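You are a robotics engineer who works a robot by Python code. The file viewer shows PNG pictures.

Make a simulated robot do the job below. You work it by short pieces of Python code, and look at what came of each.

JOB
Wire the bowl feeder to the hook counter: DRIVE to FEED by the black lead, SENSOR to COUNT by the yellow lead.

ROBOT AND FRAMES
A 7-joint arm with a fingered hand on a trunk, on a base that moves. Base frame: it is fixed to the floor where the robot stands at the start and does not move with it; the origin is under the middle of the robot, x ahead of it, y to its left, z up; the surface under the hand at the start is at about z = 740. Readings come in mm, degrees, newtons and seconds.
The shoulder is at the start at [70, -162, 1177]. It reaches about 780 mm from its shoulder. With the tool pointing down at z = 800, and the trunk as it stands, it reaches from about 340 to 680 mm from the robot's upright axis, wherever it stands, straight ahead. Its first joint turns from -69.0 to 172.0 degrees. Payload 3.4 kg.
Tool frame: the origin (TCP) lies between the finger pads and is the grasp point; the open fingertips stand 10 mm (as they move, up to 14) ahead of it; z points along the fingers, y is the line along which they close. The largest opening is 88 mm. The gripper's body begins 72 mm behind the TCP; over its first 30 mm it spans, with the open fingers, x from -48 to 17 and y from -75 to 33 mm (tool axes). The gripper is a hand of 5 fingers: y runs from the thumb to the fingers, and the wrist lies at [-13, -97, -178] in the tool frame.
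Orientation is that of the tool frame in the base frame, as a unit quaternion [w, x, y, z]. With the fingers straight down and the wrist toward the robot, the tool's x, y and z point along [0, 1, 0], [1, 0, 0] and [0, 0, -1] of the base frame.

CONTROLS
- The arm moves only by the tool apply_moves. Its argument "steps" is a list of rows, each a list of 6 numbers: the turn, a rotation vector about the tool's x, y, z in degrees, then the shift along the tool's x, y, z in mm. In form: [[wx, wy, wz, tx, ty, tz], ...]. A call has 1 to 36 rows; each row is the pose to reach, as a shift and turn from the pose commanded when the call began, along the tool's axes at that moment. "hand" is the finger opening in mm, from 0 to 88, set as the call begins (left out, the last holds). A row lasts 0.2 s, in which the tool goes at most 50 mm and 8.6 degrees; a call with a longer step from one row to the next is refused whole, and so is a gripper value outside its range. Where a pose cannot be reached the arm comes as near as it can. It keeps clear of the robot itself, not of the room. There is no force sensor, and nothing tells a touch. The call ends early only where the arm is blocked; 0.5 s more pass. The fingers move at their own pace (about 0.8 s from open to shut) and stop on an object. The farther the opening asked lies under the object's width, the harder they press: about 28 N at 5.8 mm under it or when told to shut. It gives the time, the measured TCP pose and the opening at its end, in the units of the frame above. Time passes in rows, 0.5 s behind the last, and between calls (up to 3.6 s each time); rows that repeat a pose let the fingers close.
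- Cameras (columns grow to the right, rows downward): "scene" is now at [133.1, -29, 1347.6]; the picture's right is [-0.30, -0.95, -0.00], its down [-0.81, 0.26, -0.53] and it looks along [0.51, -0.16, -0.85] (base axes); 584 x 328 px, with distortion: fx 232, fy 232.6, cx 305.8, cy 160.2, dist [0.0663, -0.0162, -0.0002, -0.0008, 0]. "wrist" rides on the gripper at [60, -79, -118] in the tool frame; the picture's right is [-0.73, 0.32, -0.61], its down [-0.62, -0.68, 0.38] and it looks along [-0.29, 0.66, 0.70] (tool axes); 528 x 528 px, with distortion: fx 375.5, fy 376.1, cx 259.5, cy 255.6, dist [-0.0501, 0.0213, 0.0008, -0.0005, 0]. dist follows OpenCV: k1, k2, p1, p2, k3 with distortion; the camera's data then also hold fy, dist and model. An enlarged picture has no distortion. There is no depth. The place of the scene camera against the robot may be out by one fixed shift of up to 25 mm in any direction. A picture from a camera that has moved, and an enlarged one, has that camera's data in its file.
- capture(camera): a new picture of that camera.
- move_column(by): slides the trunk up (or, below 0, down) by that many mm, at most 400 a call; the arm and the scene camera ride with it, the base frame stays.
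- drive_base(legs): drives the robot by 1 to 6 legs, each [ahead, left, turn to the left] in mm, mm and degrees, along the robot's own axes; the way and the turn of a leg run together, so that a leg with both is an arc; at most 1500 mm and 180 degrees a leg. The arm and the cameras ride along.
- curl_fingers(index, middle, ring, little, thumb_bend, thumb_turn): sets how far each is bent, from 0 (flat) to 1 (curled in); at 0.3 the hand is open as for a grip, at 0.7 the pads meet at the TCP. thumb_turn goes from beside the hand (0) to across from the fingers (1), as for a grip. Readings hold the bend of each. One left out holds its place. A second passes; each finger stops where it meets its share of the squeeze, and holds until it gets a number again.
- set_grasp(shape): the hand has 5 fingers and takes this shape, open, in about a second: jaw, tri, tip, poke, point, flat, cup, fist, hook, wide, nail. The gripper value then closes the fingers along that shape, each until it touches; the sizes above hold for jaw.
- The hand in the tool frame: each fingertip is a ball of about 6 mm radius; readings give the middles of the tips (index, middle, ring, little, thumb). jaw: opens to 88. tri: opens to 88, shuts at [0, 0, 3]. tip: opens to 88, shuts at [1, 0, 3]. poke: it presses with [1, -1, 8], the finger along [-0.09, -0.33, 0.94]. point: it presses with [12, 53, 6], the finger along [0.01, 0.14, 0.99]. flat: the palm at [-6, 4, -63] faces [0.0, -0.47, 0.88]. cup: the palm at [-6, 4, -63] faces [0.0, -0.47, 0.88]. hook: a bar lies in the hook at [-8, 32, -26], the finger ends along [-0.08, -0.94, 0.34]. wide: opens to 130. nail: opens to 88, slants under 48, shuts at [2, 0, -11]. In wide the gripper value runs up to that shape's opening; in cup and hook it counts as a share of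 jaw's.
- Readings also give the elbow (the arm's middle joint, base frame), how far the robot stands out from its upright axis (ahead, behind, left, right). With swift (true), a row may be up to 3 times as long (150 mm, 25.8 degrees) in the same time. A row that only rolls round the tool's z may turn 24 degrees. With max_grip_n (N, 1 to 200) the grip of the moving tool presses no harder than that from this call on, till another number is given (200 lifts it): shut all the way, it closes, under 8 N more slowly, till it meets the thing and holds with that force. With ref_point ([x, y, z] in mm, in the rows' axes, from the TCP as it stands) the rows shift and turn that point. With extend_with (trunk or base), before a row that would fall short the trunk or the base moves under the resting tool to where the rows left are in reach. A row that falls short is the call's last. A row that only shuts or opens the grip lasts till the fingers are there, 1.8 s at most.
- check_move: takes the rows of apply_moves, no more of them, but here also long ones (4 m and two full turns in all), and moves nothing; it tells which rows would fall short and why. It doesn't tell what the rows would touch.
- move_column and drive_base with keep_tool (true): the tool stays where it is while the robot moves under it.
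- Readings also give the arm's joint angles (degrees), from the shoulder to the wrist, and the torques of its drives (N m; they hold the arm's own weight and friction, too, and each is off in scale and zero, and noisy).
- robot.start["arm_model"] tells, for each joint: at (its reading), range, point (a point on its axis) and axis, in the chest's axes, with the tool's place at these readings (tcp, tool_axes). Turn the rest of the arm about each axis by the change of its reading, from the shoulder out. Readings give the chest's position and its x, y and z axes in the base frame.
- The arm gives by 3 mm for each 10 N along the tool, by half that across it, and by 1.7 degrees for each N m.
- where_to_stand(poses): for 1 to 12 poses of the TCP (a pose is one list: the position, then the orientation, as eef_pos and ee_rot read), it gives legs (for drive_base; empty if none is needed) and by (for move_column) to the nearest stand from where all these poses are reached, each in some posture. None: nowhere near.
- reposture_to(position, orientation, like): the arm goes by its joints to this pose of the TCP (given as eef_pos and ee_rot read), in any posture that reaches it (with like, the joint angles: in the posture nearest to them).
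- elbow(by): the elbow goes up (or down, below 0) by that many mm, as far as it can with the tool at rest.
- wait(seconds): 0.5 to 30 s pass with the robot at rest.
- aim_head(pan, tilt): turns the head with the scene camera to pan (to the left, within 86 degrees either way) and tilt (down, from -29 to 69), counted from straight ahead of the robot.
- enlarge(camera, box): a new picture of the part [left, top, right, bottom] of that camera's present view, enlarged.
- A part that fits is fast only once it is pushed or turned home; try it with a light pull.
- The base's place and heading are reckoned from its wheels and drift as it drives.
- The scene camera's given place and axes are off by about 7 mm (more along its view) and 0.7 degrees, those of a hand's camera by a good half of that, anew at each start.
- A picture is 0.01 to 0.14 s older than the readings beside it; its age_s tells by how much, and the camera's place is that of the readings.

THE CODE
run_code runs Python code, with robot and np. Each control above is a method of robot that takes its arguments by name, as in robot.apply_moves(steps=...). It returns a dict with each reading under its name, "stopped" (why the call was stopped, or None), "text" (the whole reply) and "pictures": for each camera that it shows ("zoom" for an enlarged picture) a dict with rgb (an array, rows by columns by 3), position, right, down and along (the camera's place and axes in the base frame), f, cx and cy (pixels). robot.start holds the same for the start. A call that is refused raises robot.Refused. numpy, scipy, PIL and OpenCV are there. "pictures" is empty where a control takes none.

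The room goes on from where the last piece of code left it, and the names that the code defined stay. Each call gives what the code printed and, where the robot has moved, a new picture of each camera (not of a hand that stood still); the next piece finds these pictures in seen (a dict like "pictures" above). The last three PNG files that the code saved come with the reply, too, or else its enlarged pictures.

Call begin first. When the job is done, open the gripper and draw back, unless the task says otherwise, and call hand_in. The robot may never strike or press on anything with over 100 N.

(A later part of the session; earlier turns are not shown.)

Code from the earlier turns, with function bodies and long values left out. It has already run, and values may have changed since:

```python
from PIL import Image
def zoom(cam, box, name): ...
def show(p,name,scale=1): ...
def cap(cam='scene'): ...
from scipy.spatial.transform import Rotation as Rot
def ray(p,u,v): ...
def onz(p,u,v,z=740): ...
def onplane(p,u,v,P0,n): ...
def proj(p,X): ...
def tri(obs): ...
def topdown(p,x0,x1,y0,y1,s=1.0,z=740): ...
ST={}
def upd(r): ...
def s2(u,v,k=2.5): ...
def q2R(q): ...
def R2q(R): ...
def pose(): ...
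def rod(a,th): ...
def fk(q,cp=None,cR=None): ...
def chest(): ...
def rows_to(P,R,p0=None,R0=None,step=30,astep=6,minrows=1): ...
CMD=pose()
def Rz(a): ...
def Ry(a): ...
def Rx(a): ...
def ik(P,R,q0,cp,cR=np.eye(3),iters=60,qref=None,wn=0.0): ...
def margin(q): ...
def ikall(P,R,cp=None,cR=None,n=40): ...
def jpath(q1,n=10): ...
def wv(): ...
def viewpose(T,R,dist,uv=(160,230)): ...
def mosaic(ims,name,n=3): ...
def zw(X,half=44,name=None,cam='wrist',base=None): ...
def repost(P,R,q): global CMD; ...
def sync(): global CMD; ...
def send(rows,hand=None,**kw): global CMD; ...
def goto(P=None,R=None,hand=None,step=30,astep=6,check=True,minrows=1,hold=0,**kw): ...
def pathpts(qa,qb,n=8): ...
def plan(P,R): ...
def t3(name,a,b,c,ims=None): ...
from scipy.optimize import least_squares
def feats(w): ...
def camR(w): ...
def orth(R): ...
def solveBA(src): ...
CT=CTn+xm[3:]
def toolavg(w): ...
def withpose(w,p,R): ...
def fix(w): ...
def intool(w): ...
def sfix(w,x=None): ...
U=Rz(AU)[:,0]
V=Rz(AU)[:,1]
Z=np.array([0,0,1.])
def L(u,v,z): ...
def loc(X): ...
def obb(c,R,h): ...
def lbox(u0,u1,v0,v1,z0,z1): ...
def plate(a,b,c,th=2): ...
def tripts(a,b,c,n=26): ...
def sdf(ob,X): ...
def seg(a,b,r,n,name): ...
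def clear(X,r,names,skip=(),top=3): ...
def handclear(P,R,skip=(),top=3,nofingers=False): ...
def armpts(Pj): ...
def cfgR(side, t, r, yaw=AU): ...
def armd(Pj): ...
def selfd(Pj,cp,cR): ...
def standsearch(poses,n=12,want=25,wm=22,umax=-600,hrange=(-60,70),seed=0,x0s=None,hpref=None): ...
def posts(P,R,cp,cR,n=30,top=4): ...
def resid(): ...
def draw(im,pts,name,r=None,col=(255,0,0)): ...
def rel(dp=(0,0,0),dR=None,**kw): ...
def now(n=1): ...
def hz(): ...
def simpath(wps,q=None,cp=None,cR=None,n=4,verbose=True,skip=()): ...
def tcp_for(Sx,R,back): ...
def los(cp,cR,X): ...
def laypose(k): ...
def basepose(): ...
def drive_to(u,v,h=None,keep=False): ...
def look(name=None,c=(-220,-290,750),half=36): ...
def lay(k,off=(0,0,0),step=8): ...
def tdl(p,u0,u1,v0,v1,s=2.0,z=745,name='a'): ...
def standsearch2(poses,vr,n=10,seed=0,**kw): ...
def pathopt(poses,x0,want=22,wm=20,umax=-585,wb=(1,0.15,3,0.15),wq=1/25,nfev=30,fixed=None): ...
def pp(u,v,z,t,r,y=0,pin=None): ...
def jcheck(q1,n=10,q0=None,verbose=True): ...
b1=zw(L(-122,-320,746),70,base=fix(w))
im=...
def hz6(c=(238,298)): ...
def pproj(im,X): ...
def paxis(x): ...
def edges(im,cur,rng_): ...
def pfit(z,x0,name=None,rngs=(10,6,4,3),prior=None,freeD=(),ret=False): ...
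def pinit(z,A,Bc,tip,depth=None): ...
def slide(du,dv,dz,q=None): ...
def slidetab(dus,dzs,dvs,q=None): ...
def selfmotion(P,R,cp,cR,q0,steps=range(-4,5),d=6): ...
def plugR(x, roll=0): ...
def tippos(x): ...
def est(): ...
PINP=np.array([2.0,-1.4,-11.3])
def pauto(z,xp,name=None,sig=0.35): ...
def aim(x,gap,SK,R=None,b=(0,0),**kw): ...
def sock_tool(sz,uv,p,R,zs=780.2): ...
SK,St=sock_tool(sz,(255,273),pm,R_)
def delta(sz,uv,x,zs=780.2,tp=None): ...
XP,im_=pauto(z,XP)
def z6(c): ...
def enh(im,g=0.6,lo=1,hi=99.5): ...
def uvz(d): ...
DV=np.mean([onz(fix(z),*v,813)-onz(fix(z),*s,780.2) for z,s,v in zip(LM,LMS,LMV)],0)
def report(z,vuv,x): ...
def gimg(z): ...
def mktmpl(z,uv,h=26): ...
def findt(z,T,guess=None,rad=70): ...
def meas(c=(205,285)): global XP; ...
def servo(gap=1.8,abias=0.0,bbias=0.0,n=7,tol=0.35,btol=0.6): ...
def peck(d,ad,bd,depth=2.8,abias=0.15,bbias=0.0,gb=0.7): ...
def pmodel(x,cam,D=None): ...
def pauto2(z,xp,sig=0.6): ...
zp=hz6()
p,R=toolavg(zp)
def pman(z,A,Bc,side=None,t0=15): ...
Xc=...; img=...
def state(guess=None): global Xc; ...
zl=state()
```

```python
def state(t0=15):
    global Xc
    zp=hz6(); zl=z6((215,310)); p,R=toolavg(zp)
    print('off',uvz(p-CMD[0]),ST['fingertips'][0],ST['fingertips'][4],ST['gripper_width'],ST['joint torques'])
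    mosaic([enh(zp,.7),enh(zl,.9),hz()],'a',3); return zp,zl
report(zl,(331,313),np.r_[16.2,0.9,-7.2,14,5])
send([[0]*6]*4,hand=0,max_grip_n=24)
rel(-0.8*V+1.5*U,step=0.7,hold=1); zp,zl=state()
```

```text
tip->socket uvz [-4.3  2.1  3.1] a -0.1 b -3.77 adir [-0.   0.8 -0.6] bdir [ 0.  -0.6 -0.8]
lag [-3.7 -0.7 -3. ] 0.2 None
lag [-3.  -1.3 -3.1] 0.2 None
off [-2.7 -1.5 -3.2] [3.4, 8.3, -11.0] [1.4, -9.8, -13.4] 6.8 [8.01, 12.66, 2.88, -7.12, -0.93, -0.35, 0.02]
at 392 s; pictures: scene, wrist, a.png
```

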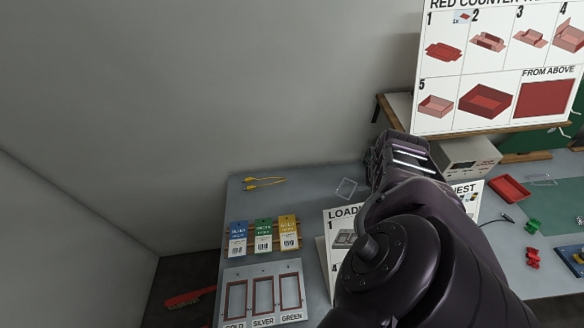

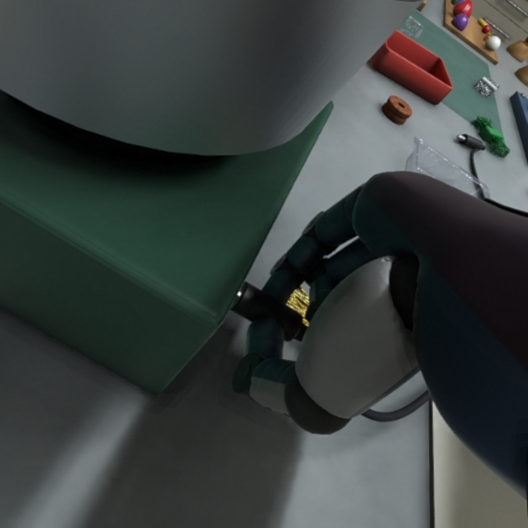

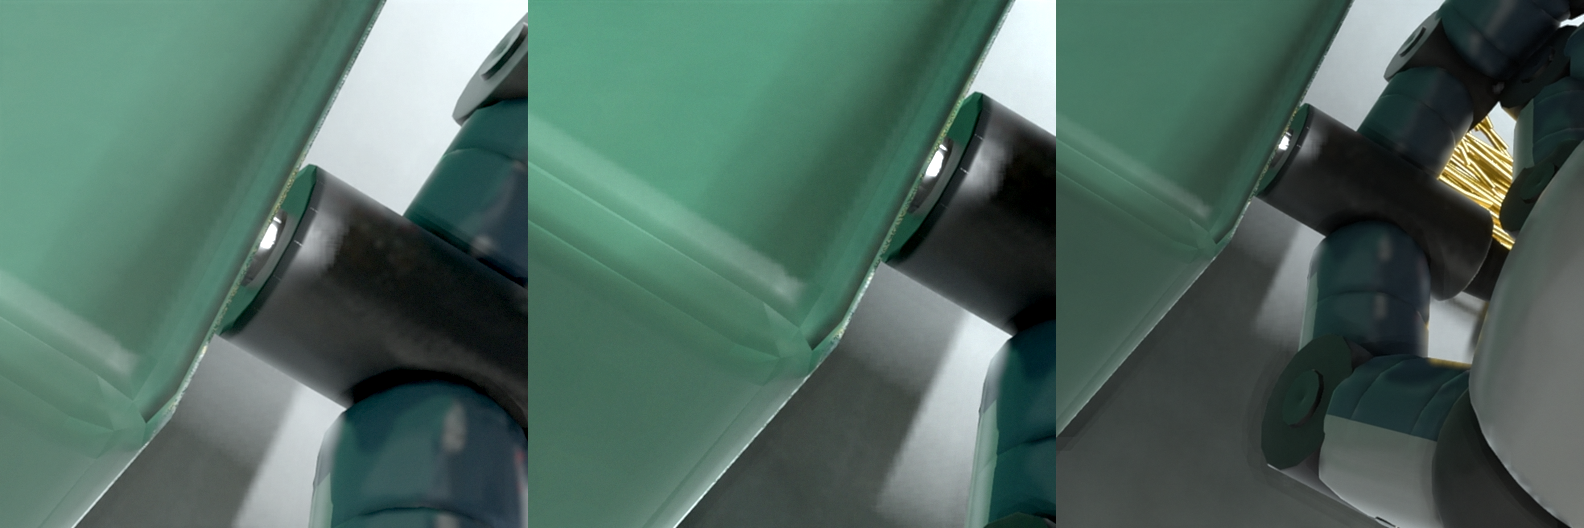

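```python
TAU0=np.array([2.9,9.8,0.7,-3.55,-0.07,0.42,-0.14])
def force(tau0=None):
    p,Rt,Pj,Aj,_=fk(ST['joint angles'],*chest()); pt=p+Rt@PINP; Jv=np.cross(Aj,pt-Pj)/1000
    w_=1/np.array([.3,.4,.25,.2,.05,.05,.05]); dt=np.array(ST['joint torques'])-(TAU0 if tau0 is None else tau0)
    F=np.linalg.lstsq(Jv*w_[:,None],dt*w_,rcond=None)[0]; print('force on world uvz',uvz(F),'res',(dt-Jv@F).round(2).tolist()); return uvz(F)
force()
Xc,img=pman(zp,(313,163),(219,332)); p,R=toolavg(zp); print(uvz(R@paxis(Xc)).round(3).tolist()); report(zl,(284,349),Xc); Image.fromarray(img).save('a.png')
```

```text
force on world uvz [9.9 3.4 5.5] res [-0.23, 0.37, 0.23, 0.25, -0.12, 0.0, -0.09]
S [14.81, 2.19, -5.78] t,yaw [19.3 11.6] tip [23.19, 4.0, -2.84] pinch [ -1.8  -1.4 -11.6] rms 0.94 {}
[0.978, -0.187, -0.092]
tip->socket uvz [-4.4  5.6  5.8] a 1.25 b -7.93 adir [-0.   0.8 -0.6] bdir [-0.  -0.6 -0.8]
at 392 s; pictures: a.png
```

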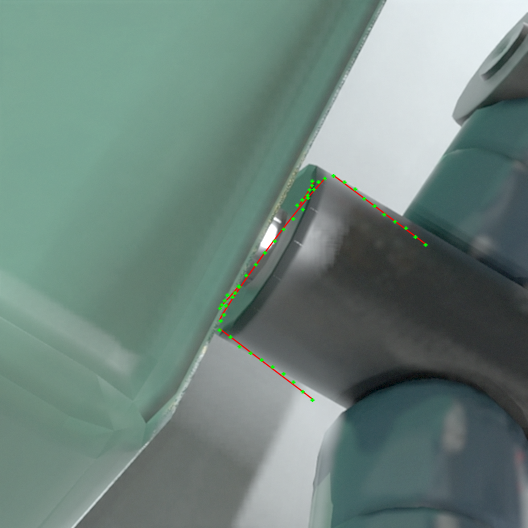

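```python
print('pinch',loc(p+R@np.array([2.2,-1.0,-11.7])),'socket by lm',loc(onz(fix(zl),284,349,813)-DV))
def tilt(deg,dp=(0,0,0),pin=PINP,**kw):
    p0,R0=CMD; c=p0+R0@pin; R1=Rot.from_rotvec(-V*np.radians(deg)).as_matrix()@R0
    return goto(c+np.array(dp)-R1@pin,R1,**kw)
p0,R0=CMD; R1=Rot.from_rotvec(-V*np.radians(8)).as_matrix()@R0; simpath([(p+R0@PINP-R1@PINP,R1)],n=2)
```

```text
pinch [-18.3  -3.9 778. ] socket by lm [ -0.1  -3.  780.2]
[522.9 396.7 766.3] e 0.0 mg 24 [  29.5   63.1 -123.    48.3 -127.8   28.2   12.1] (4.9, 'poster', 'fore') self 144
at 392 s; pictures: none, as the robot has not moved
```

```python
rel(0.6*V+2.0*Z+2.0*U,step=0.8,hold=1); zp,zl=state(); force(); p,R=toolavg(zp); print('pinch',loc(p+R@np.array([2.2,-1.0,-11.7])),slide(0,0,0))
```

```text
lag [-4.5 -1.3 -4. ] 0.1 None
off [-4.6 -0.6 -3.7] [3.4, 8.3, -11.0] [1.4, -9.8, -13.4] 6.8 [9.52, 12.88, 3.93, -8.37, -1.11, -0.51, 0.07]
force on world uvz [12.   5.1  8.6] res [-0.36, -0.18, 0.64, 0.0, -0.08, 0.03, -0.11]
pinch [-18.1  -2.4 779.5] [(9.0, 'feeder', 'thumb'), (11.5, 'bowl', 'index'), (17.6, 'gold', 'index')]
at 393 s; pictures: scene, wrist, a.png
```

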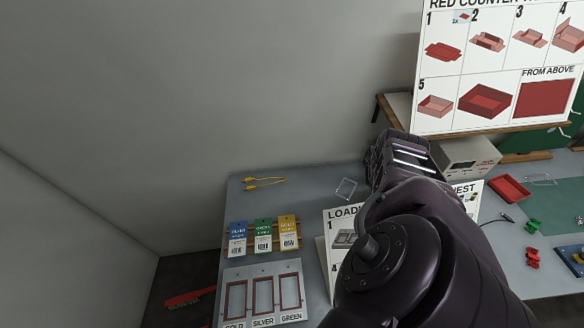

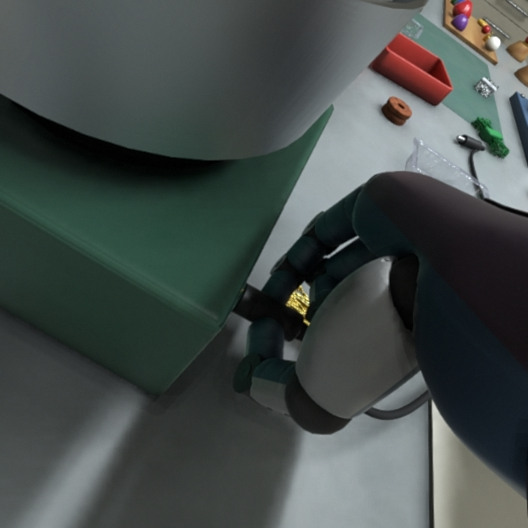

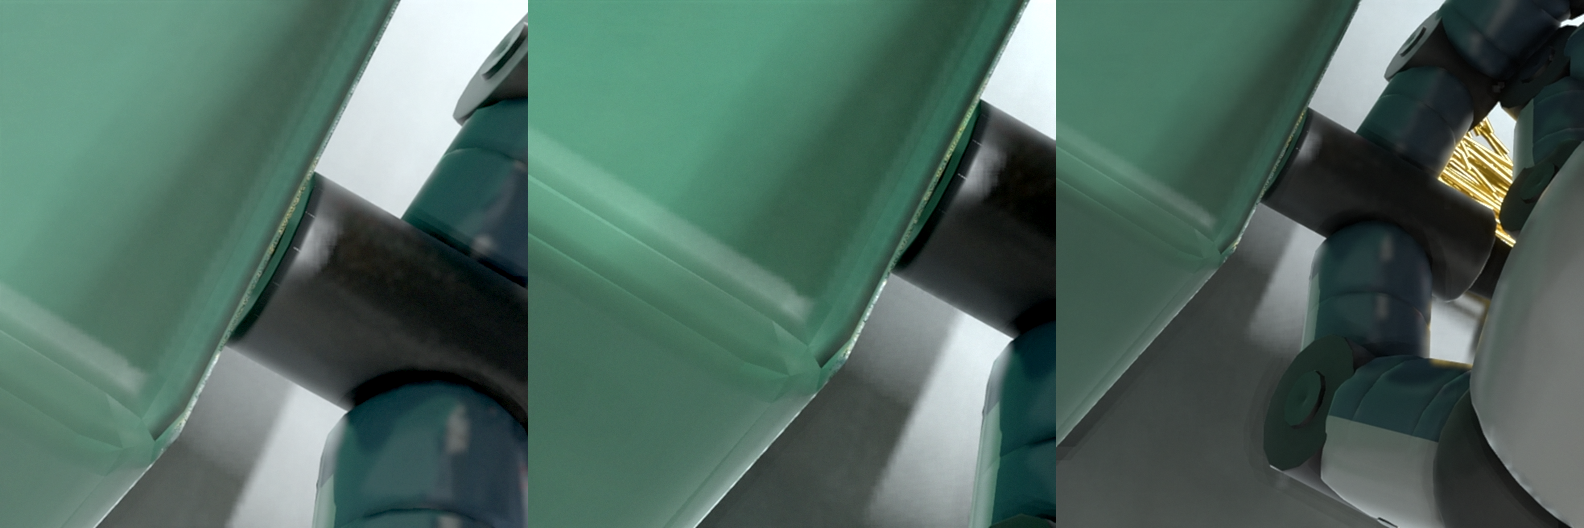

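```python
def gapm(zp,A,Bc,zl,lm):
    Sx=onz(fix(zp),*((np.array(A)+np.array(Bc))/2),780.2)+0.75*U; K=onz(fix(zl),*lm,813)-DV; print('shoulder->socket',uvz(K-Sx).round(2))
gapm(zp,(316,173),(226,345),zl,(293,369))
Image.fromarray(np.hstack([enh(zp,.6),enh(zl,.8)])).resize((1584,792),Image.LANCZOS).save('a.png')
```

```text
shoulder->socket [3.2 0.4 0. ]
at 393 s; pictures: a.png
```

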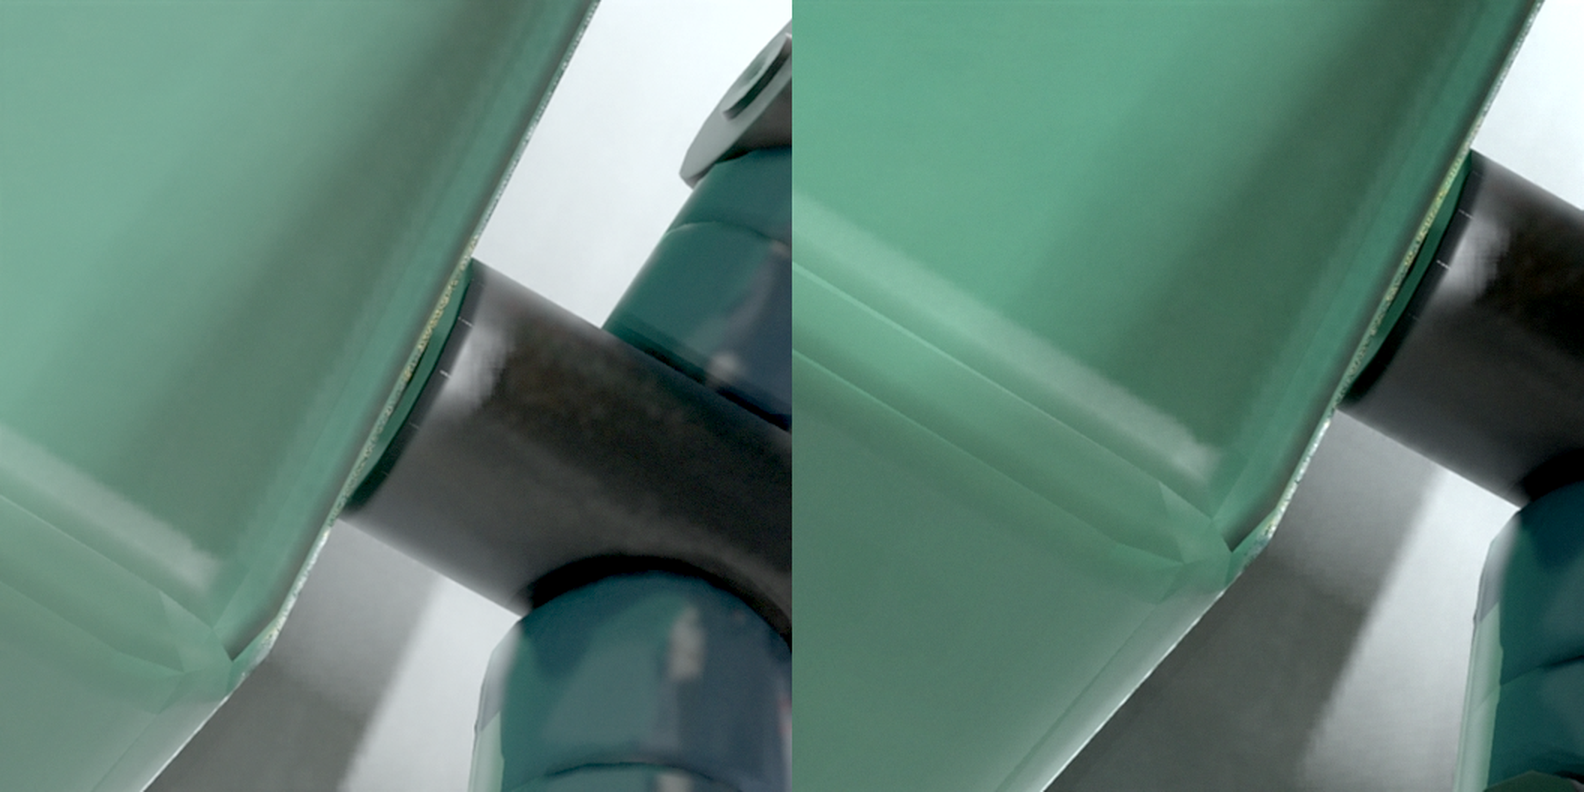

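```python
rel(2.5*U-0.3*V,step=0.8,hold=1); zp,zl=state(); force(); p,R=toolavg(zp); print('pinch',loc(p+R@np.array([2.2,-1.0,-11.7])),slide(0,0,0))
```

```text
lag [-3.9 -1.3 -3.9] 0.2 None
off [-3.4 -0.1 -3.9] [3.4, 8.3, -11.0] [2.7, -9.7, -12.3] 7.4 [9.29, 13.89, 3.45, -8.49, -1.15, -0.4, 0.05]
force on world uvz [11.6  4.4  9.6] res [-0.32, 0.06, 0.5, 0.15, -0.13, 0.02, -0.15]
pinch [-14.4  -2.1 779.3] [(6.0, 'feeder', 'thumb'), (8.3, 'bowl', 'index'), (18.4, 'gold', 'index')]
at 394 s; pictures: scene, wrist, a.png
```

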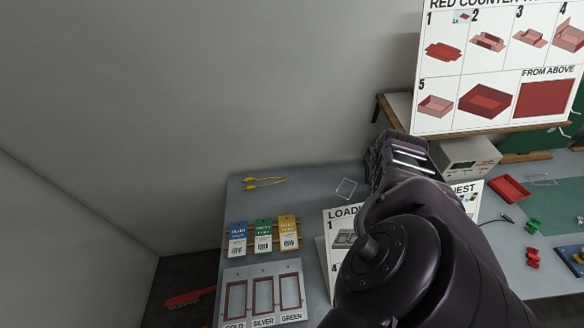

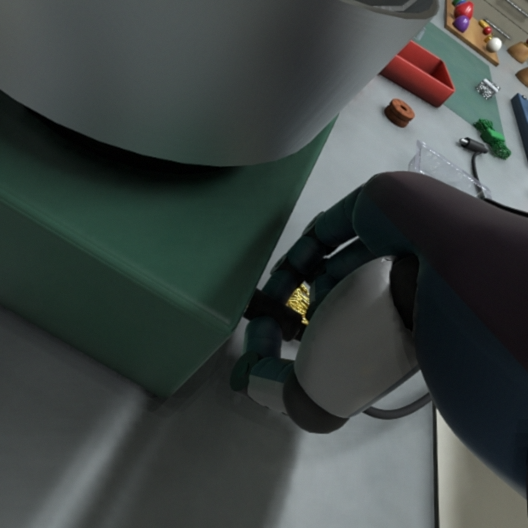

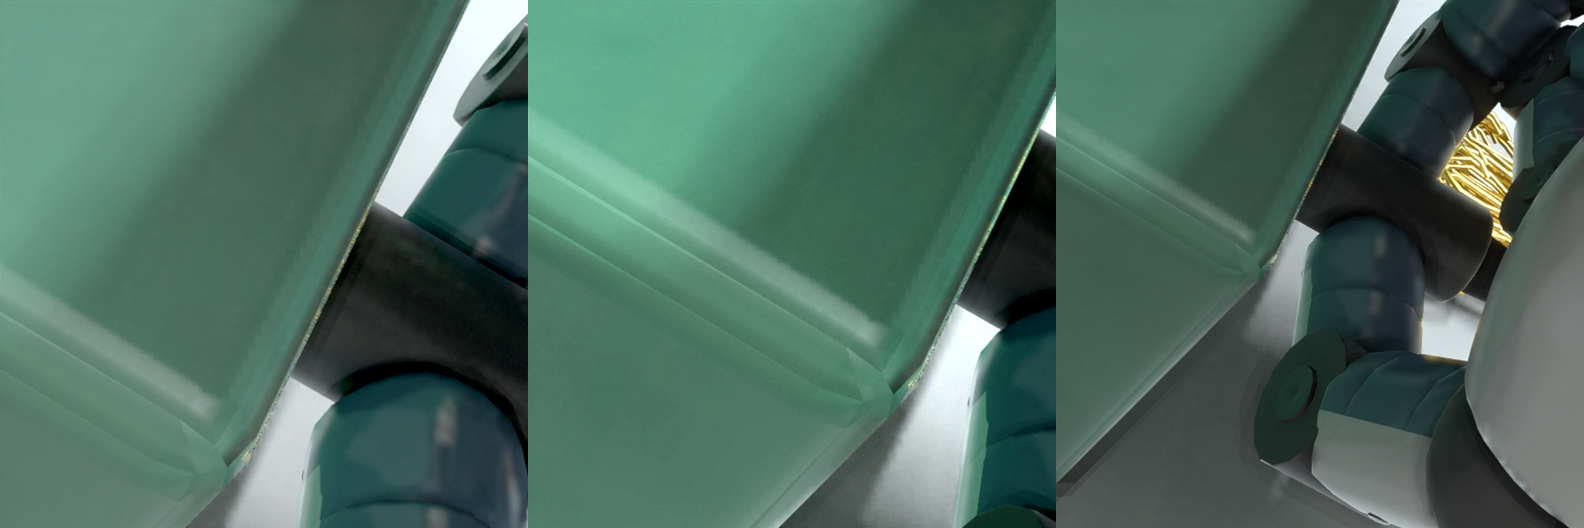

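```python
zl0=zl; za=hz()
rel(2.0*U,step=0.7,hold=1); zp,zl=state(); force(); p,R=toolavg(zp); print('pinch',loc(p+R@np.array([2.2,-1.0,-11.7])),slide(0,0,0))
zb=hz(); mosaic([enh(za,.6),enh(zb,.6),enh(zl,.8)],'a',3)
```

```text
lag [-5.5 -1.6 -3.7] 0.1 None
off [-5.  -0.  -3.8] [3.4, 8.3, -11.0] [2.7, -9.7, -12.3] 7.4 [8.88, 14.39, 3.12, -10.06, -1.34, -0.44, 0.12]
force on world uvz [17.1 -0.5  3.5] res [-0.26, -0.51, 0.58, -0.04, -0.12, 0.05, -0.16]
pinch [-14.   -2.1 779.4] [(5.6, 'feeder', 'thumb'), (8.0, 'bowl', 'index'), (18.7, 'gold', 'index')]
at 395 s; pictures: scene, wrist, a.png
```

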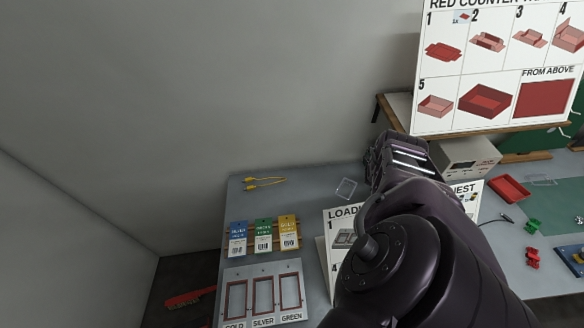

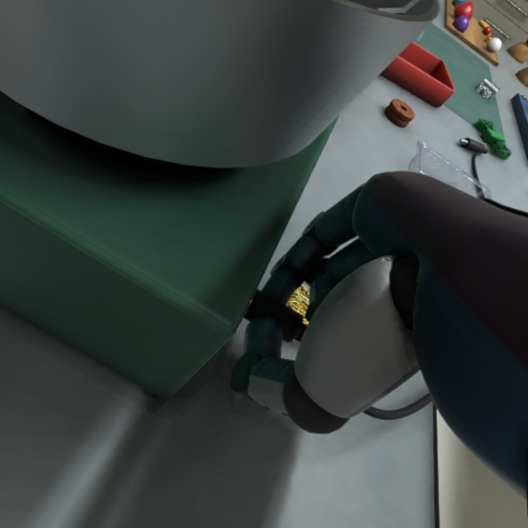

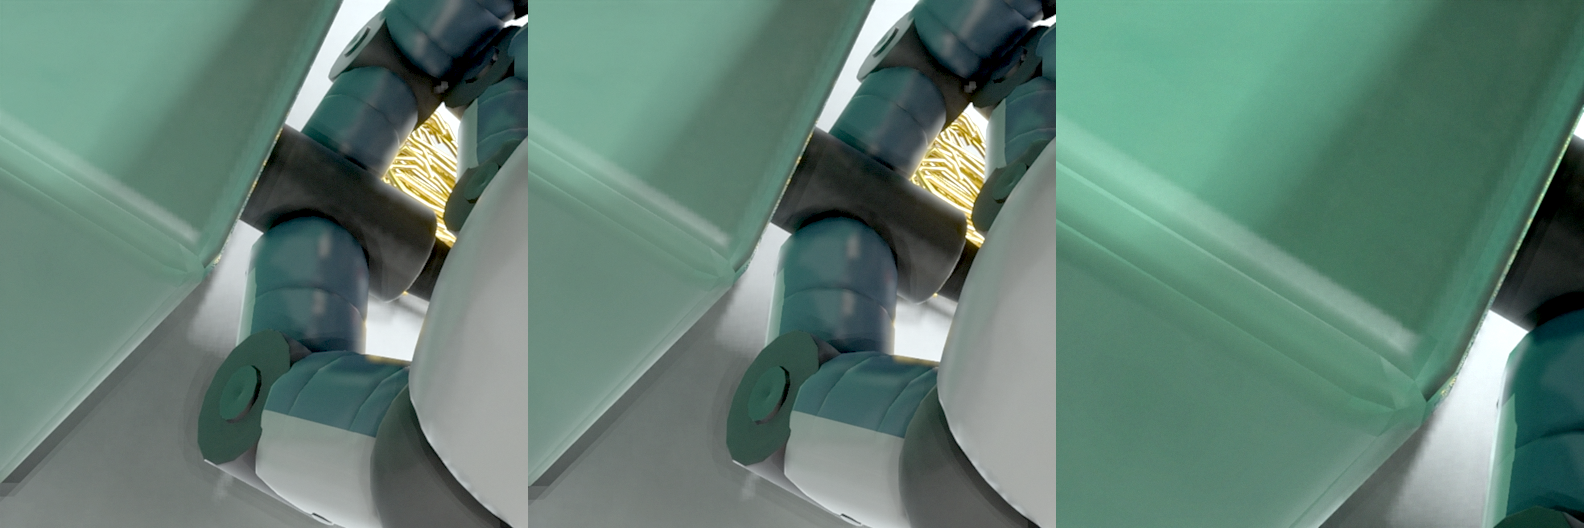

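```python
rel(1.5*U,step=0.7,hold=1); force(); z1=hz(); print(loc(toolavg(z1)[0]))
rel(-6.5*U,step=1.5,hold=1); force(); z2=hz(); print(loc(toolavg(z2)[0]))
rel(-1.5*U,step=0.7,hold=1); force(); z3=hz(); print(loc(toolavg(z3)[0]))
mosaic([enh(z,.6) for z in (z1,z2,z3)],'a',3)
```

```text
lag [-5.2 -0.5 -3.5] 0.2 None
force on world uvz [17.1  3.1  8.5] res [-0.37, -0.06, 0.67, 0.08, -0.14, 0.03, -0.18]
[-12.4  -2.8 767.1]
force on world uvz [6.2 2.9 7.3] res [-0.06, 0.28, -0.01, 0.15, -0.07, -0.0, -0.09]
[-14.2  -2.9 768.4]
lag [-1.2  0.6 -2.7] 0.0 None
force on world uvz [2.2 2.8 5.3] res [-0.07, 0.38, -0.01, 0.14, -0.02, -0.01, -0.0]
[-15.2  -3.1 768.4]
at 398 s; pictures: scene, wrist, a.png
```

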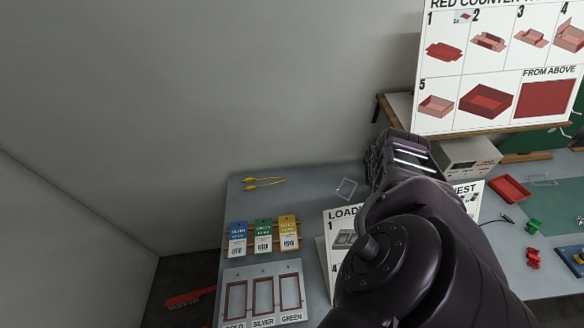

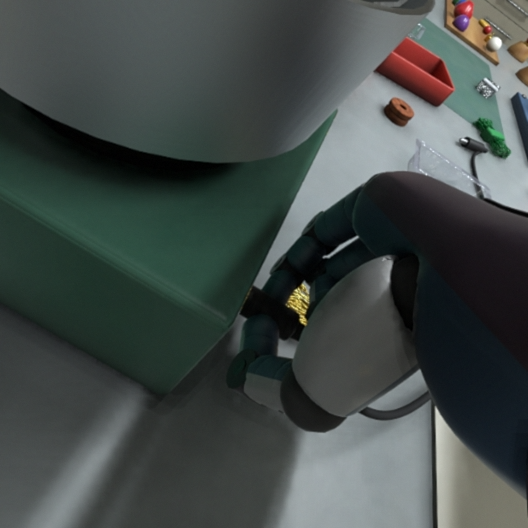

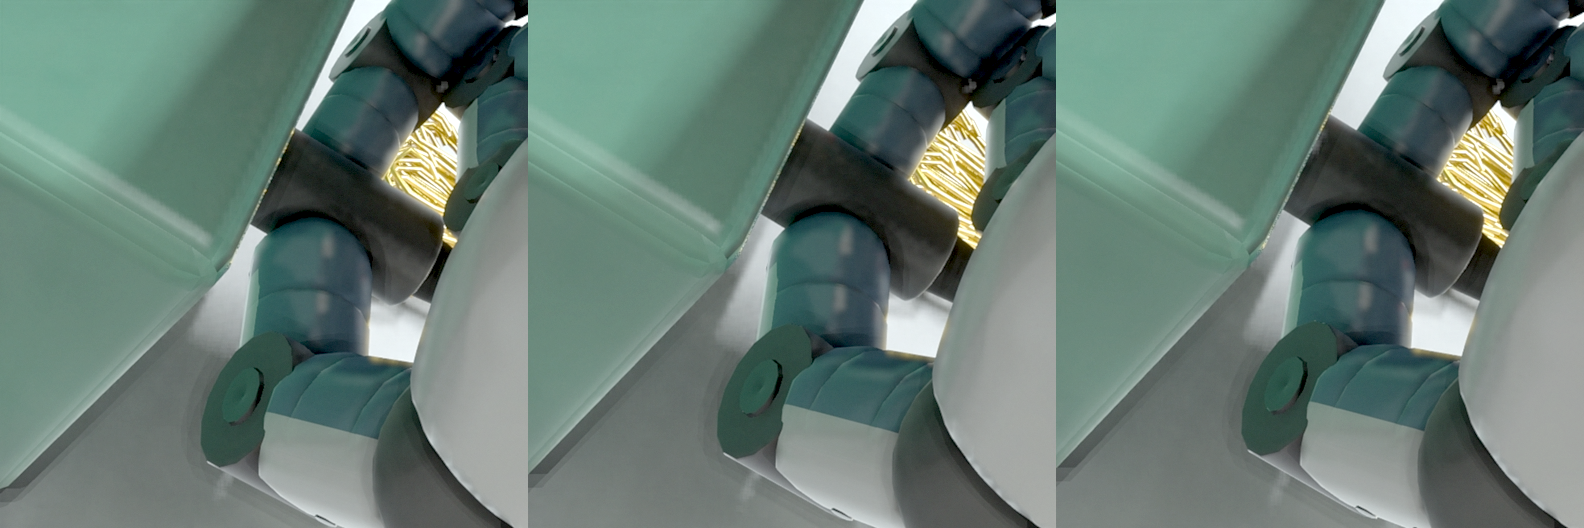

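```python
rel(-2.2*U-1.0*Z-0.4*V,step=0.7,hold=1); force(); z1=hz(); print(loc(toolavg(z1)[0]))
rel(1.5*U,step=0.7,hold=1); force()
send([[0]*6]*5,hand=24); force(); z2=hz(); print(ST['fingertips'],ST['joint torques'])
rel(25*Z-6*U,step=5); print(slide(0,0,0))
rel(20*Z-28*U,step=5); print(slide(0,0,0),ST['joint angles'])
w=wv(); z3=zw(SK-10*U,50,base=fix(w))
mosaic([enh(z,.6) for z in (z1,z2,z3)],'a',3)
```

```text
force on world uvz [2.1 1.3 0.9] res [-0.21, -0.13, 0.46, -0.22, 0.04, 0.01, -0.05]
[-17.4  -3.4 768.8]
lag [-0.8  1.2 -2.7] 0.1 None
force on world uvz [0.1 5.  6.3] res [-0.19, 0.14, 0.18, 0.31, -0.12, 0.01, 0.0]
lag [-0.4  1.4 -2.9] 0.2 None
force on world uvz [0.  1.2 3. ] res [-0.09, 0.25, 0.05, 0.13, -0.04, -0.0, -0.02]
[[1.4, 17.5, -10.7], [-5.9, -2.5, -39.3], [-21.4, -6.4, -47.0], [-30.2, -6.9, -51.9], [2.0, -18.0, -11.1]] [3.52, 10.66, 0.97, -3.83, -0.18, 0.44, -0.13]
[(12.3, 'bowl', 'index'), (12.4, 'feeder', 'thumb'), (25.2, 'shelf', 'fore')]
[(20.2, 'poster', 'fore'), (31.9, 'poster', 'wrist'), (32.1, 'shelf', 'fore')] [38.5, 78.6, -120.5, 72.7, -131.5, 38.7, 3.5]
at 406 s; pictures: scene, wrist, a.png
```

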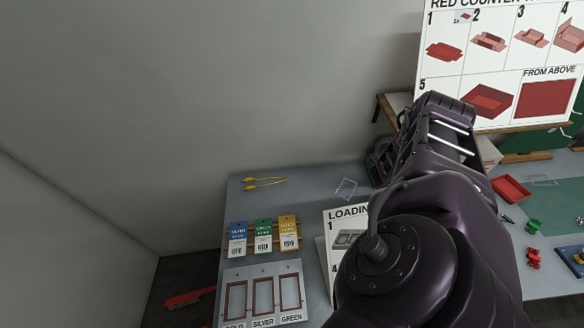

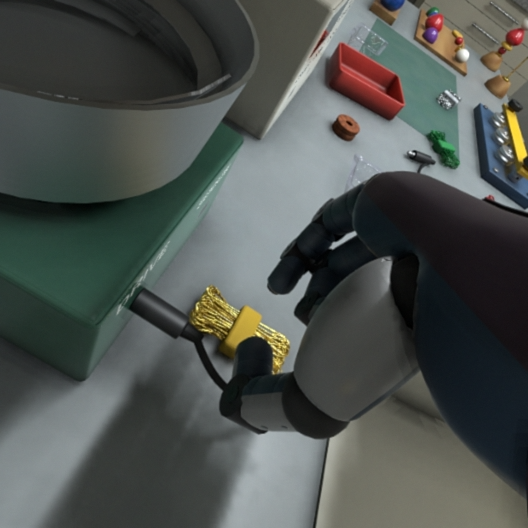

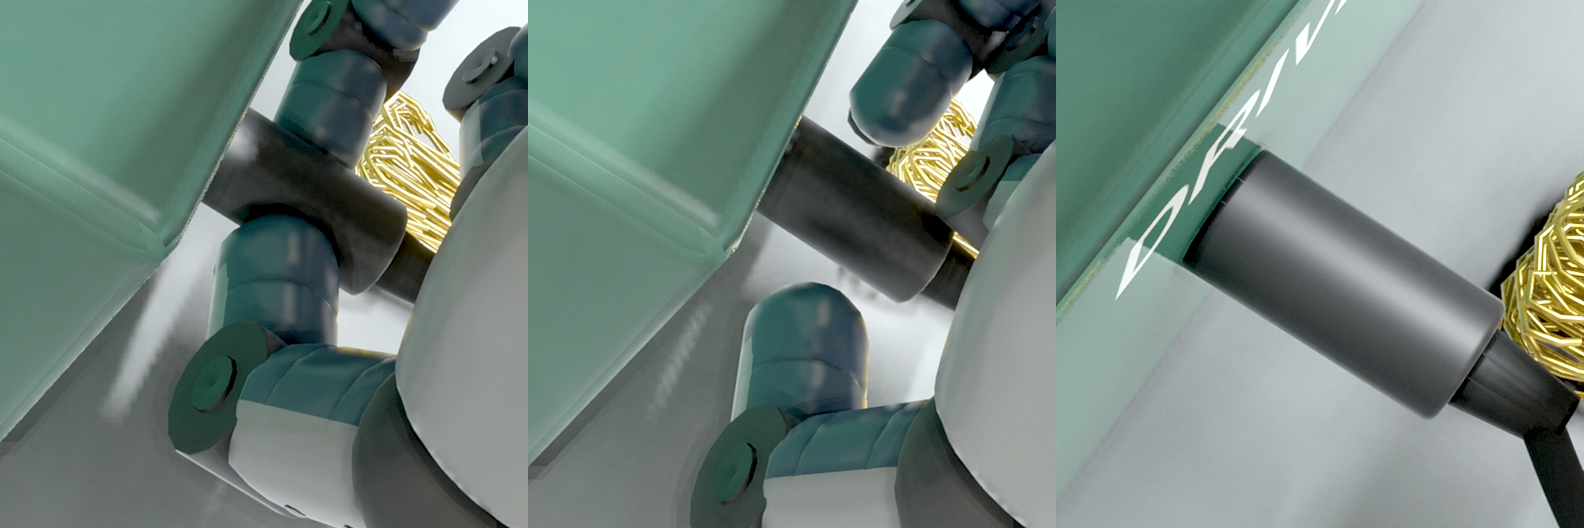

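```python
print(loc(CMD[0]),ST['chest position'],basepose())
upd(robot.move_column(by=48,keep_tool=True)); sync(); print(slide(0,0,0),ST['joint angles'],loc(CMD[0]))
slidetab([-6,-3,0,3],[0,6],range(0,-330,-40))
```

```text
[-49.5  -3.5 815.3] [-98.6, 645.8, 1312.6] (np.float64(-593.2357086135523), np.float64(334.3136074286524), np.float64(47.16326090556521))
[(19.0, 'poster', 'fore'), (31.1, 'poster', 'wrist'), (36.4, 'shelf', 'fore')] [32.8, 68.0, -123.4, 59.0, -124.9, 31.7, 4.4] [-50.7  -2.5 813.5]
dz 0 du -6  13p   9p   6p   3p   0g  -3p  -5p  14p  27s
dz 0 du -3  16p  12p   9p   5p   2g   0p  -3p  16p  24s
dz 0 du 0  19p  15p  12p   8p   5g   2p   0p  18p  21s
dz 0 du 3  21p  18p  15p  11p   7g   4p   2p  18s  18s
dz 6 du -6  15p  12p   8p   5p   1g  -1p  -2p  16p  26s
dz 6 du -3  18p  14p  11p   8p   4g   1p   0p  18p  23s
dz 6 du 0  20p  17p  14p  11p   7p   4p   2p  20p  20s
dz 6 du 3  23p  18s  17p  13p  10p   7p   4p  17s  17s
at 407 s; pictures: scene, wrist
```

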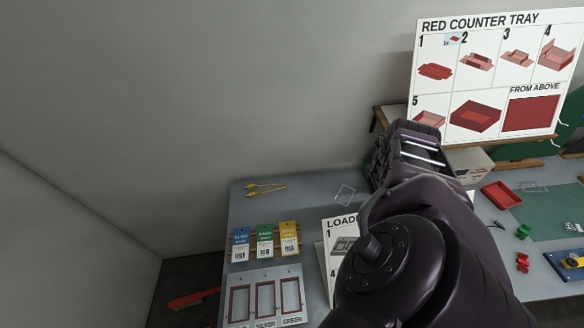

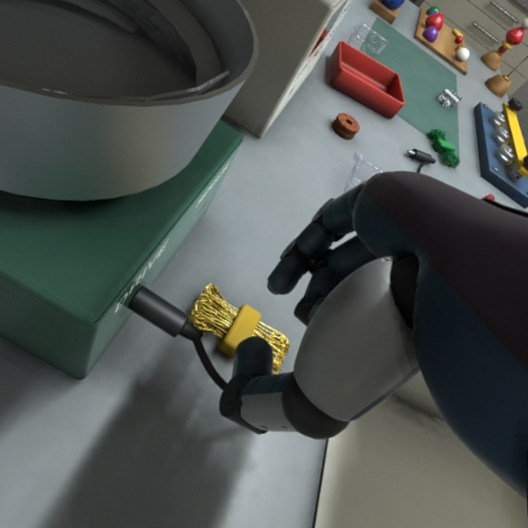

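```python
P,R=pp(-51,-3,830,9,0); goto(P,R,step=5,astep=1.5); drive_to(-603,334,None,keep=True)
slidetab([-6,-3,0,3],[0],range(0,-330,-40))
```

```text
base [-602.2  335.1   47.1] tcp [-51.2  -4.2 818.6] [32.5, 68.2, -119.7, 54.0, -110.2, 32.4, -15.3]
dz 0 du -6  26p  15s  15s  15s  12p   9p   7p  15s  15s
dz 0 du -3  27s  13s  12s  12s  12s  12p  10p  12s  12s
dz 0 du 0  25s  10s  10s  10s  10s  10s  10s  10s  10s
dz 0 du 3  23s   7s   7s   7s   7s   7s   7s   7s   7s
at 410 s; pictures: scene, wrist
```

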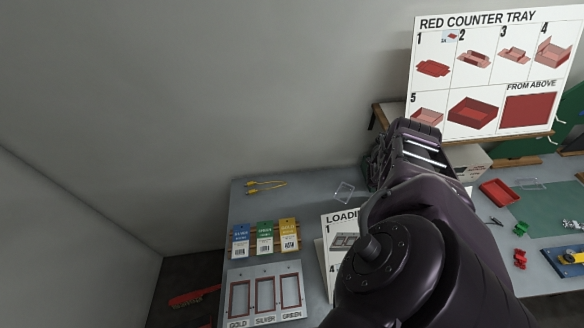

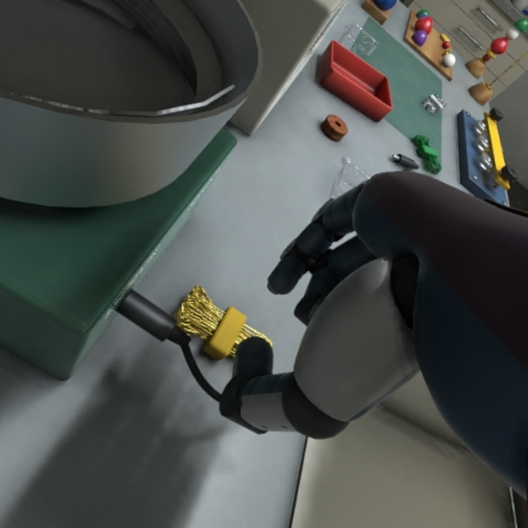

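```python
ims=[]
for vv in (250,170,100,20):
    r=drive_to(-603.3,vv,None); print(slide(0,0,0)[:2],ST['joint torques']); ims.append(wv())
    if r.get('stopped'): break
mosaic(ims,'a',2)
```

```text
base [-604.9  247.6   47.3] tcp [-52.2 -89.1 818.9] [32.6, 68.3, -119.6, 54.0, -110.2, 32.4, -15.3]
[(11.6, 'shelf', 'fore'), (22.0, 'big', 'fore')] [2.95, 10.22, 0.96, -3.71, -0.06, 0.43, -0.14]
base [-602.1  171.5   47.3] tcp [ -48.1 -165.6  819.3] [32.6, 68.3, -119.7, 54.0, -110.3, 32.4, -15.3]
[(8.2, 'shelf', 'fore'), (18.5, 'big', 'fore')] [2.76, 10.08, 1.14, -3.44, -0.04, 0.38, -0.12]
base [-602.6  103.7   47.5] tcp [ -47.6 -233.1  820. ] [32.6, 68.3, -119.7, 54.0, -110.3, 32.4, -15.3]
[(8.1, 'shelf', 'fore'), (14.8, 'poster', 'fore')] [2.67, 9.87, 1.17, -3.63, -0.06, 0.41, -0.16]
base [-605.4   19.    47.5] tcp [ -50.2 -315.8  819.7] [32.6, 68.3, -119.6, 54.0, -110.2, 32.4, -15.3]
[(10.4, 'shelf', 'fore'), (20.8, 'big', 'fore')] [2.88, 10.15, 1.18, -3.51, -0.09, 0.41, -0.16]
at 417 s; pictures: scene, wrist, a.png
```

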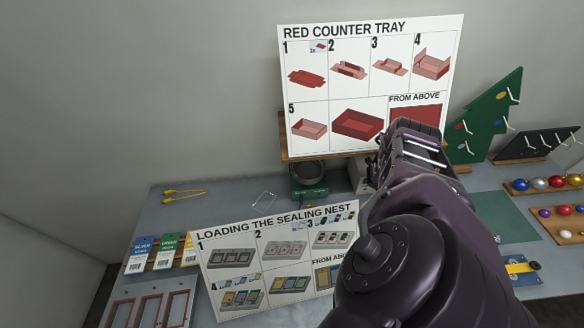

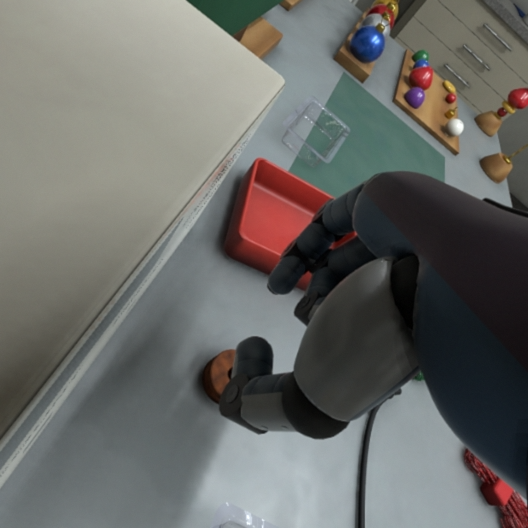

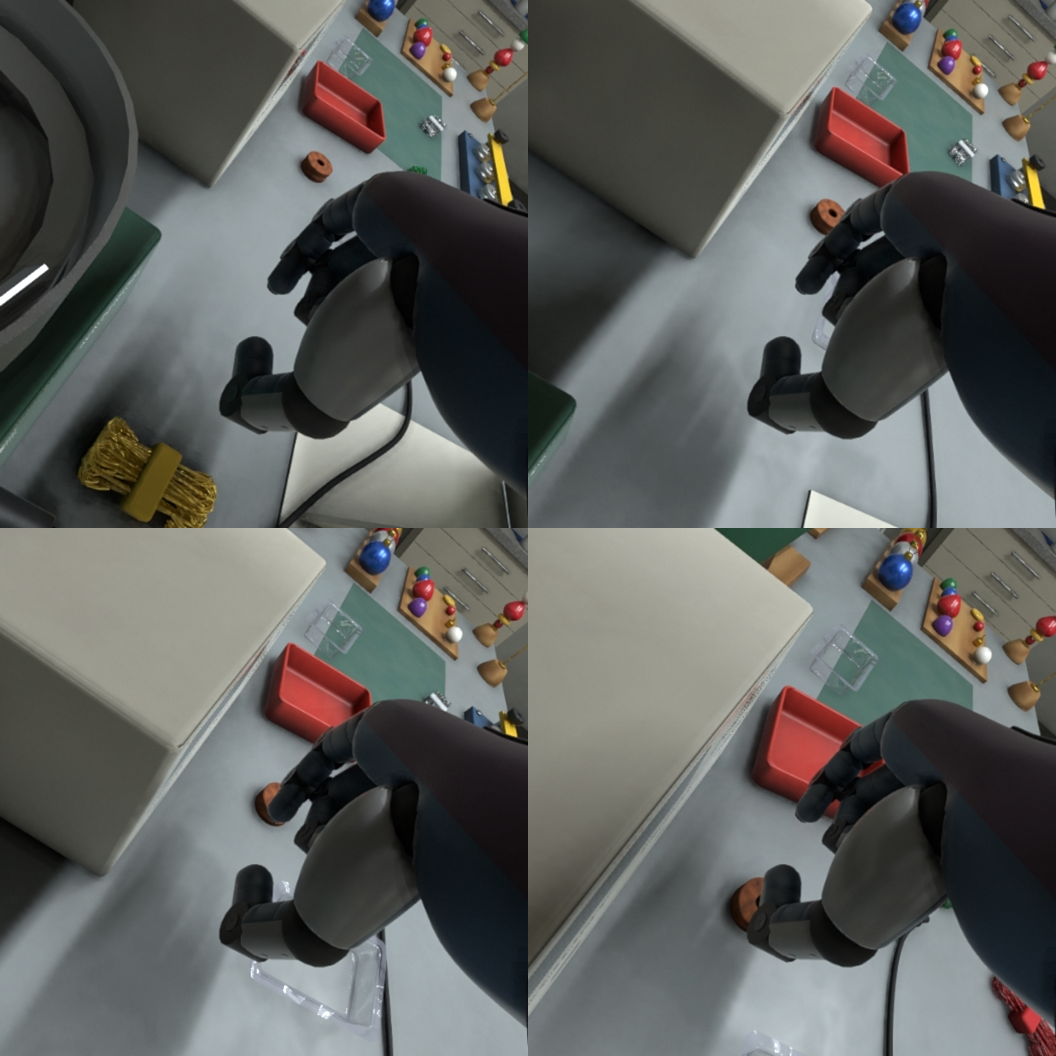

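```python
drive_to(-700,19,None)
upd(robot.move_column(by=25)); sync()
w=wv(); tdl(fix(w),-300,20,-500,-200,s=2.5)
it=intool(z2)
for nm,uv in dict(disc=(437,170),low=(412,195),low2=(425,218)).items(): print(nm,onplane(it,*uv,[-1,0,0],[1,0,0]),onplane(it,*uv,[-8,0,0],[1,0,0]))
```

```text
base [-697.5   19.1   47.5] tcp [-143.4 -316.9  818. ] [32.5, 68.2, -119.6, 53.9, -110.2, 32.4, -15.3]
disc [ -1.    2.6 -26.5] [ -8.   12.1 -16. ]
low [ -1.    0.2 -23.3] [ -8.    9.3 -12.4]
low2 [ -1.   -4.4 -27.1] [ -8.    4.3 -16.7]
at 419 s; pictures: scene, wrist, a.png
```

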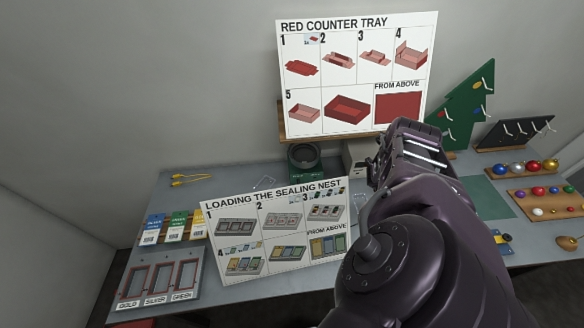

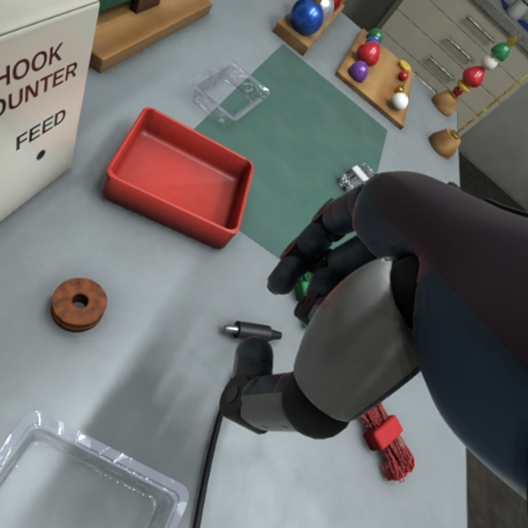

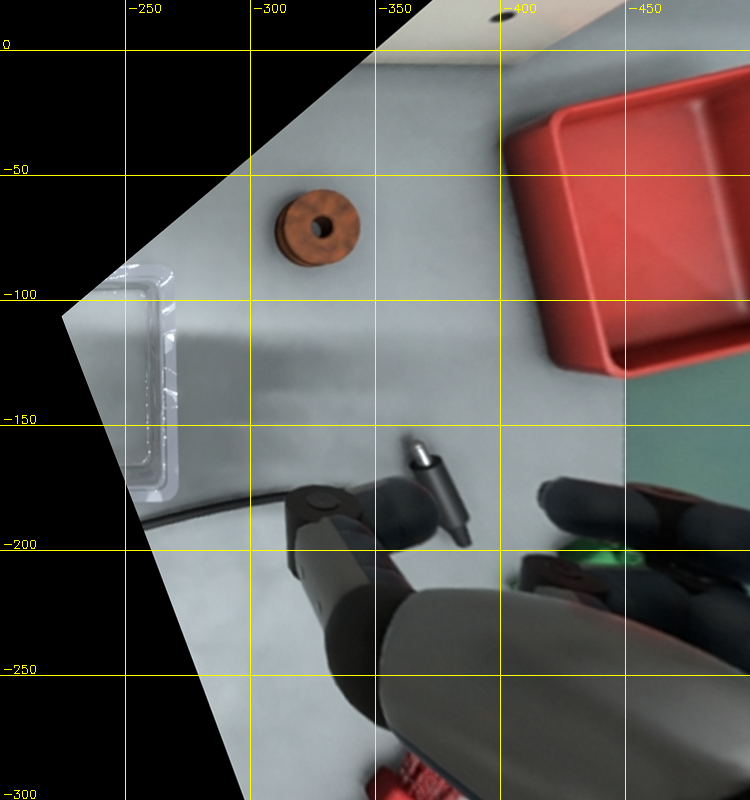

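```python
drive_to(-690,-40,None)
upd(robot.move_column(by=-45)); sync()
P,R=pp(-200,-375,815,15,0,20); simpath([(P,R)],n=2); goto(P,R); w=resid(); print(ST['joint angles'])
b1=zw(L(-180,-365,746),90,base=fix(w)); im=tdl(fix(w),-260,-100,-440,-280,s=3.3,name=None); mosaic([b1['rgb'],im[:528,:528]],'a',2)
```

```text
base [-688.   -40.4   47.5] tcp [-132.9 -376.   842.2] [32.5, 68.4, -119.5, 54.2, -110.4, 32.5, -15.3]
[397.9   2.4 803.4] e 0.05 mg 0 [  -4.5   75.9  -80.5   76.2 -164.    40.5   13.5] (35.9, 'strt', 'little') self 149
Traceback (most recent call last):
  File "code110", line 4, in <module>
    P,R=pp(-200,-375,815,15,0,20); simpath([(P,R)],n=2); goto(P,R); w=resid(); print(ST['joint angles'])
                                                         ~~~~^^^^^
  File "code17", line 28, in goto
    if w: raise Exception('CHECK: '+str(w))
          ^^^^^^^^^^^^^^^^^^^^^^^^^^^^^^^^^
Exception: CHECK: row 4 (row 4: joint 5 at its end (1 is at the shoulder); short by 10.0 mm and 3.0 degrees; another posture of the arm reaches the last pose; with extend_with the robot looks for a place from which the rows are in reach)
at 422 s; pictures: scene, wrist
```

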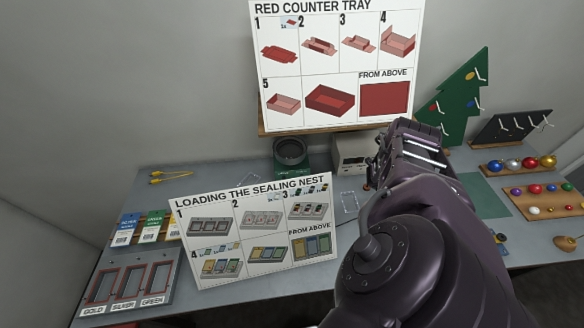

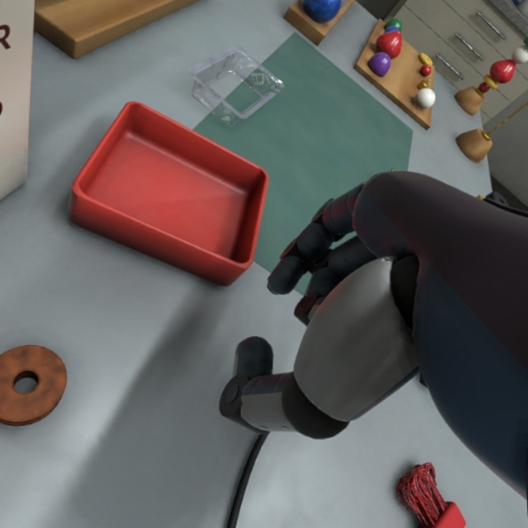

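```python
PF=[pp(-183,-377,747,17,0,25),pp(-175,-385,920,25,0,15),pp(-115,-395,880,22,0,5),pp(-60,-371,781,21,0),pp(-16,-371,780,24,0)]
XF1=pathopt(PF,[-640,-120,20,1270,60,40,-120,60,-120,55,-10],wb=(1,1,10,0.05),wq=1/30,umax=-600,wm=22,nfev=40)
XF2=pathopt(PF,[-640,20,10,1250,60,50,-120,60,55,-55,135],wb=(1,1,10,0.05),wq=1/30,umax=-600,wm=22,nfev=40)
```

```text
cost 2.3
[-181. -378.  735.] [-779. -222.   37. 1298.] [  51.   47. -125.   58. -142.   46.   -4.] mg 22 [(110.5, 'strt', 'fore'), (116.9, 'table', 'fore')] [(4.7, 'strt', 'palm'), (52.3, 'scrap', 'index')]
[-172. -386.  909.] [-779. -222.   37. 1445.] [  54.   50. -126.   64. -144.   52.    9.] mg 20 [(176.8, 'poster', 'fore'), (177.3, 'shelf', 'fore')] [(110.0, 'shelf', 'cam'), (116.2, 'big', 'cam')]
[-112. -396.  869.] [-776. -221.   37. 1351.] [  62.   51. -124.   54. -123.   54.  -11.] mg 23 [(98.3, 'shelf', 'fore'), (106.7, 'big', 'fore')] [(46.8, 'shelf', 'cam'), (62.8, 'big', 'cam')]
[ -58. -372.  770.] [-772. -220.   37. 1194.] [  69.   46. -124.   41. -108.   59.  -27.] mg 22 [(97.9, 'shelf', 'fore'), (103.8, 'counter', 'fore')] [(14.2, 'scrap', 'index'), (17.8, 'spool', 'thumb')]
[ -13. -372.  769.] [-770. -219.   37. 1134.] [  75.   45. -125.   35. -106.   60.  -34.] mg 21 [(69.7, 'counter', 'fore'), (85.3, 'shelf', 'fore')] [(6.6, 'counter', 'thumb'), (13.3, 'scrap', 'index')]
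cost 1.2
[-181. -378.  735.] [-634.   81.    4. 1158.] [  60.   75. -109.   89.   19.  -43.  141.] mg 31 [(110.5, 'strt', 'fore'), (116.8, 'table', 'fore')] [(4.7, 'strt', 'palm'), (52.3, 'scrap', 'index')]
[-172. -386.  909.] [-634.   81.    4. 1271.] [  65.   82. -105.   98.   21.  -50.  147.] mg 25 [(176.8, 'poster', 'fore'), (177.3, 'shelf', 'fore')] [(110.0, 'shelf', 'cam'), (116.2, 'big', 'cam')]
[-112. -396.  869.] [-633.   81.    4. 1237.] [  68.   69. -104.   81.   35.  -56.  141.] mg 25 [(98.3, 'shelf', 'fore'), (106.7, 'big', 'fore')] [(46.8, 'shelf', 'cam'), (62.8, 'big', 'cam')]
[ -58. -372.  770.] [-632.   81.    4. 1145.] [  69.   56. -103.   65.   43.  -59.  138.] mg 22 [(98.5, 'poster', 'fore'), (100.0, 'shelf', 'fore')] [(14.2, 'scrap', 'index'), (17.8, 'spool', 'thumb')]
[ -13. -372.  769.] [-631.   81.    4. 1104.] [  73.   52. -101.   57.   45.  -59.  132.] mg 22 [(69.6, 'counter', 'fore'), (87.9, 'shelf', 'fore')] [(6.6, 'counter', 'thumb'), (13.3, 'scrap', 'index')]
at 422 s; pictures: none, as the robot has not moved
```

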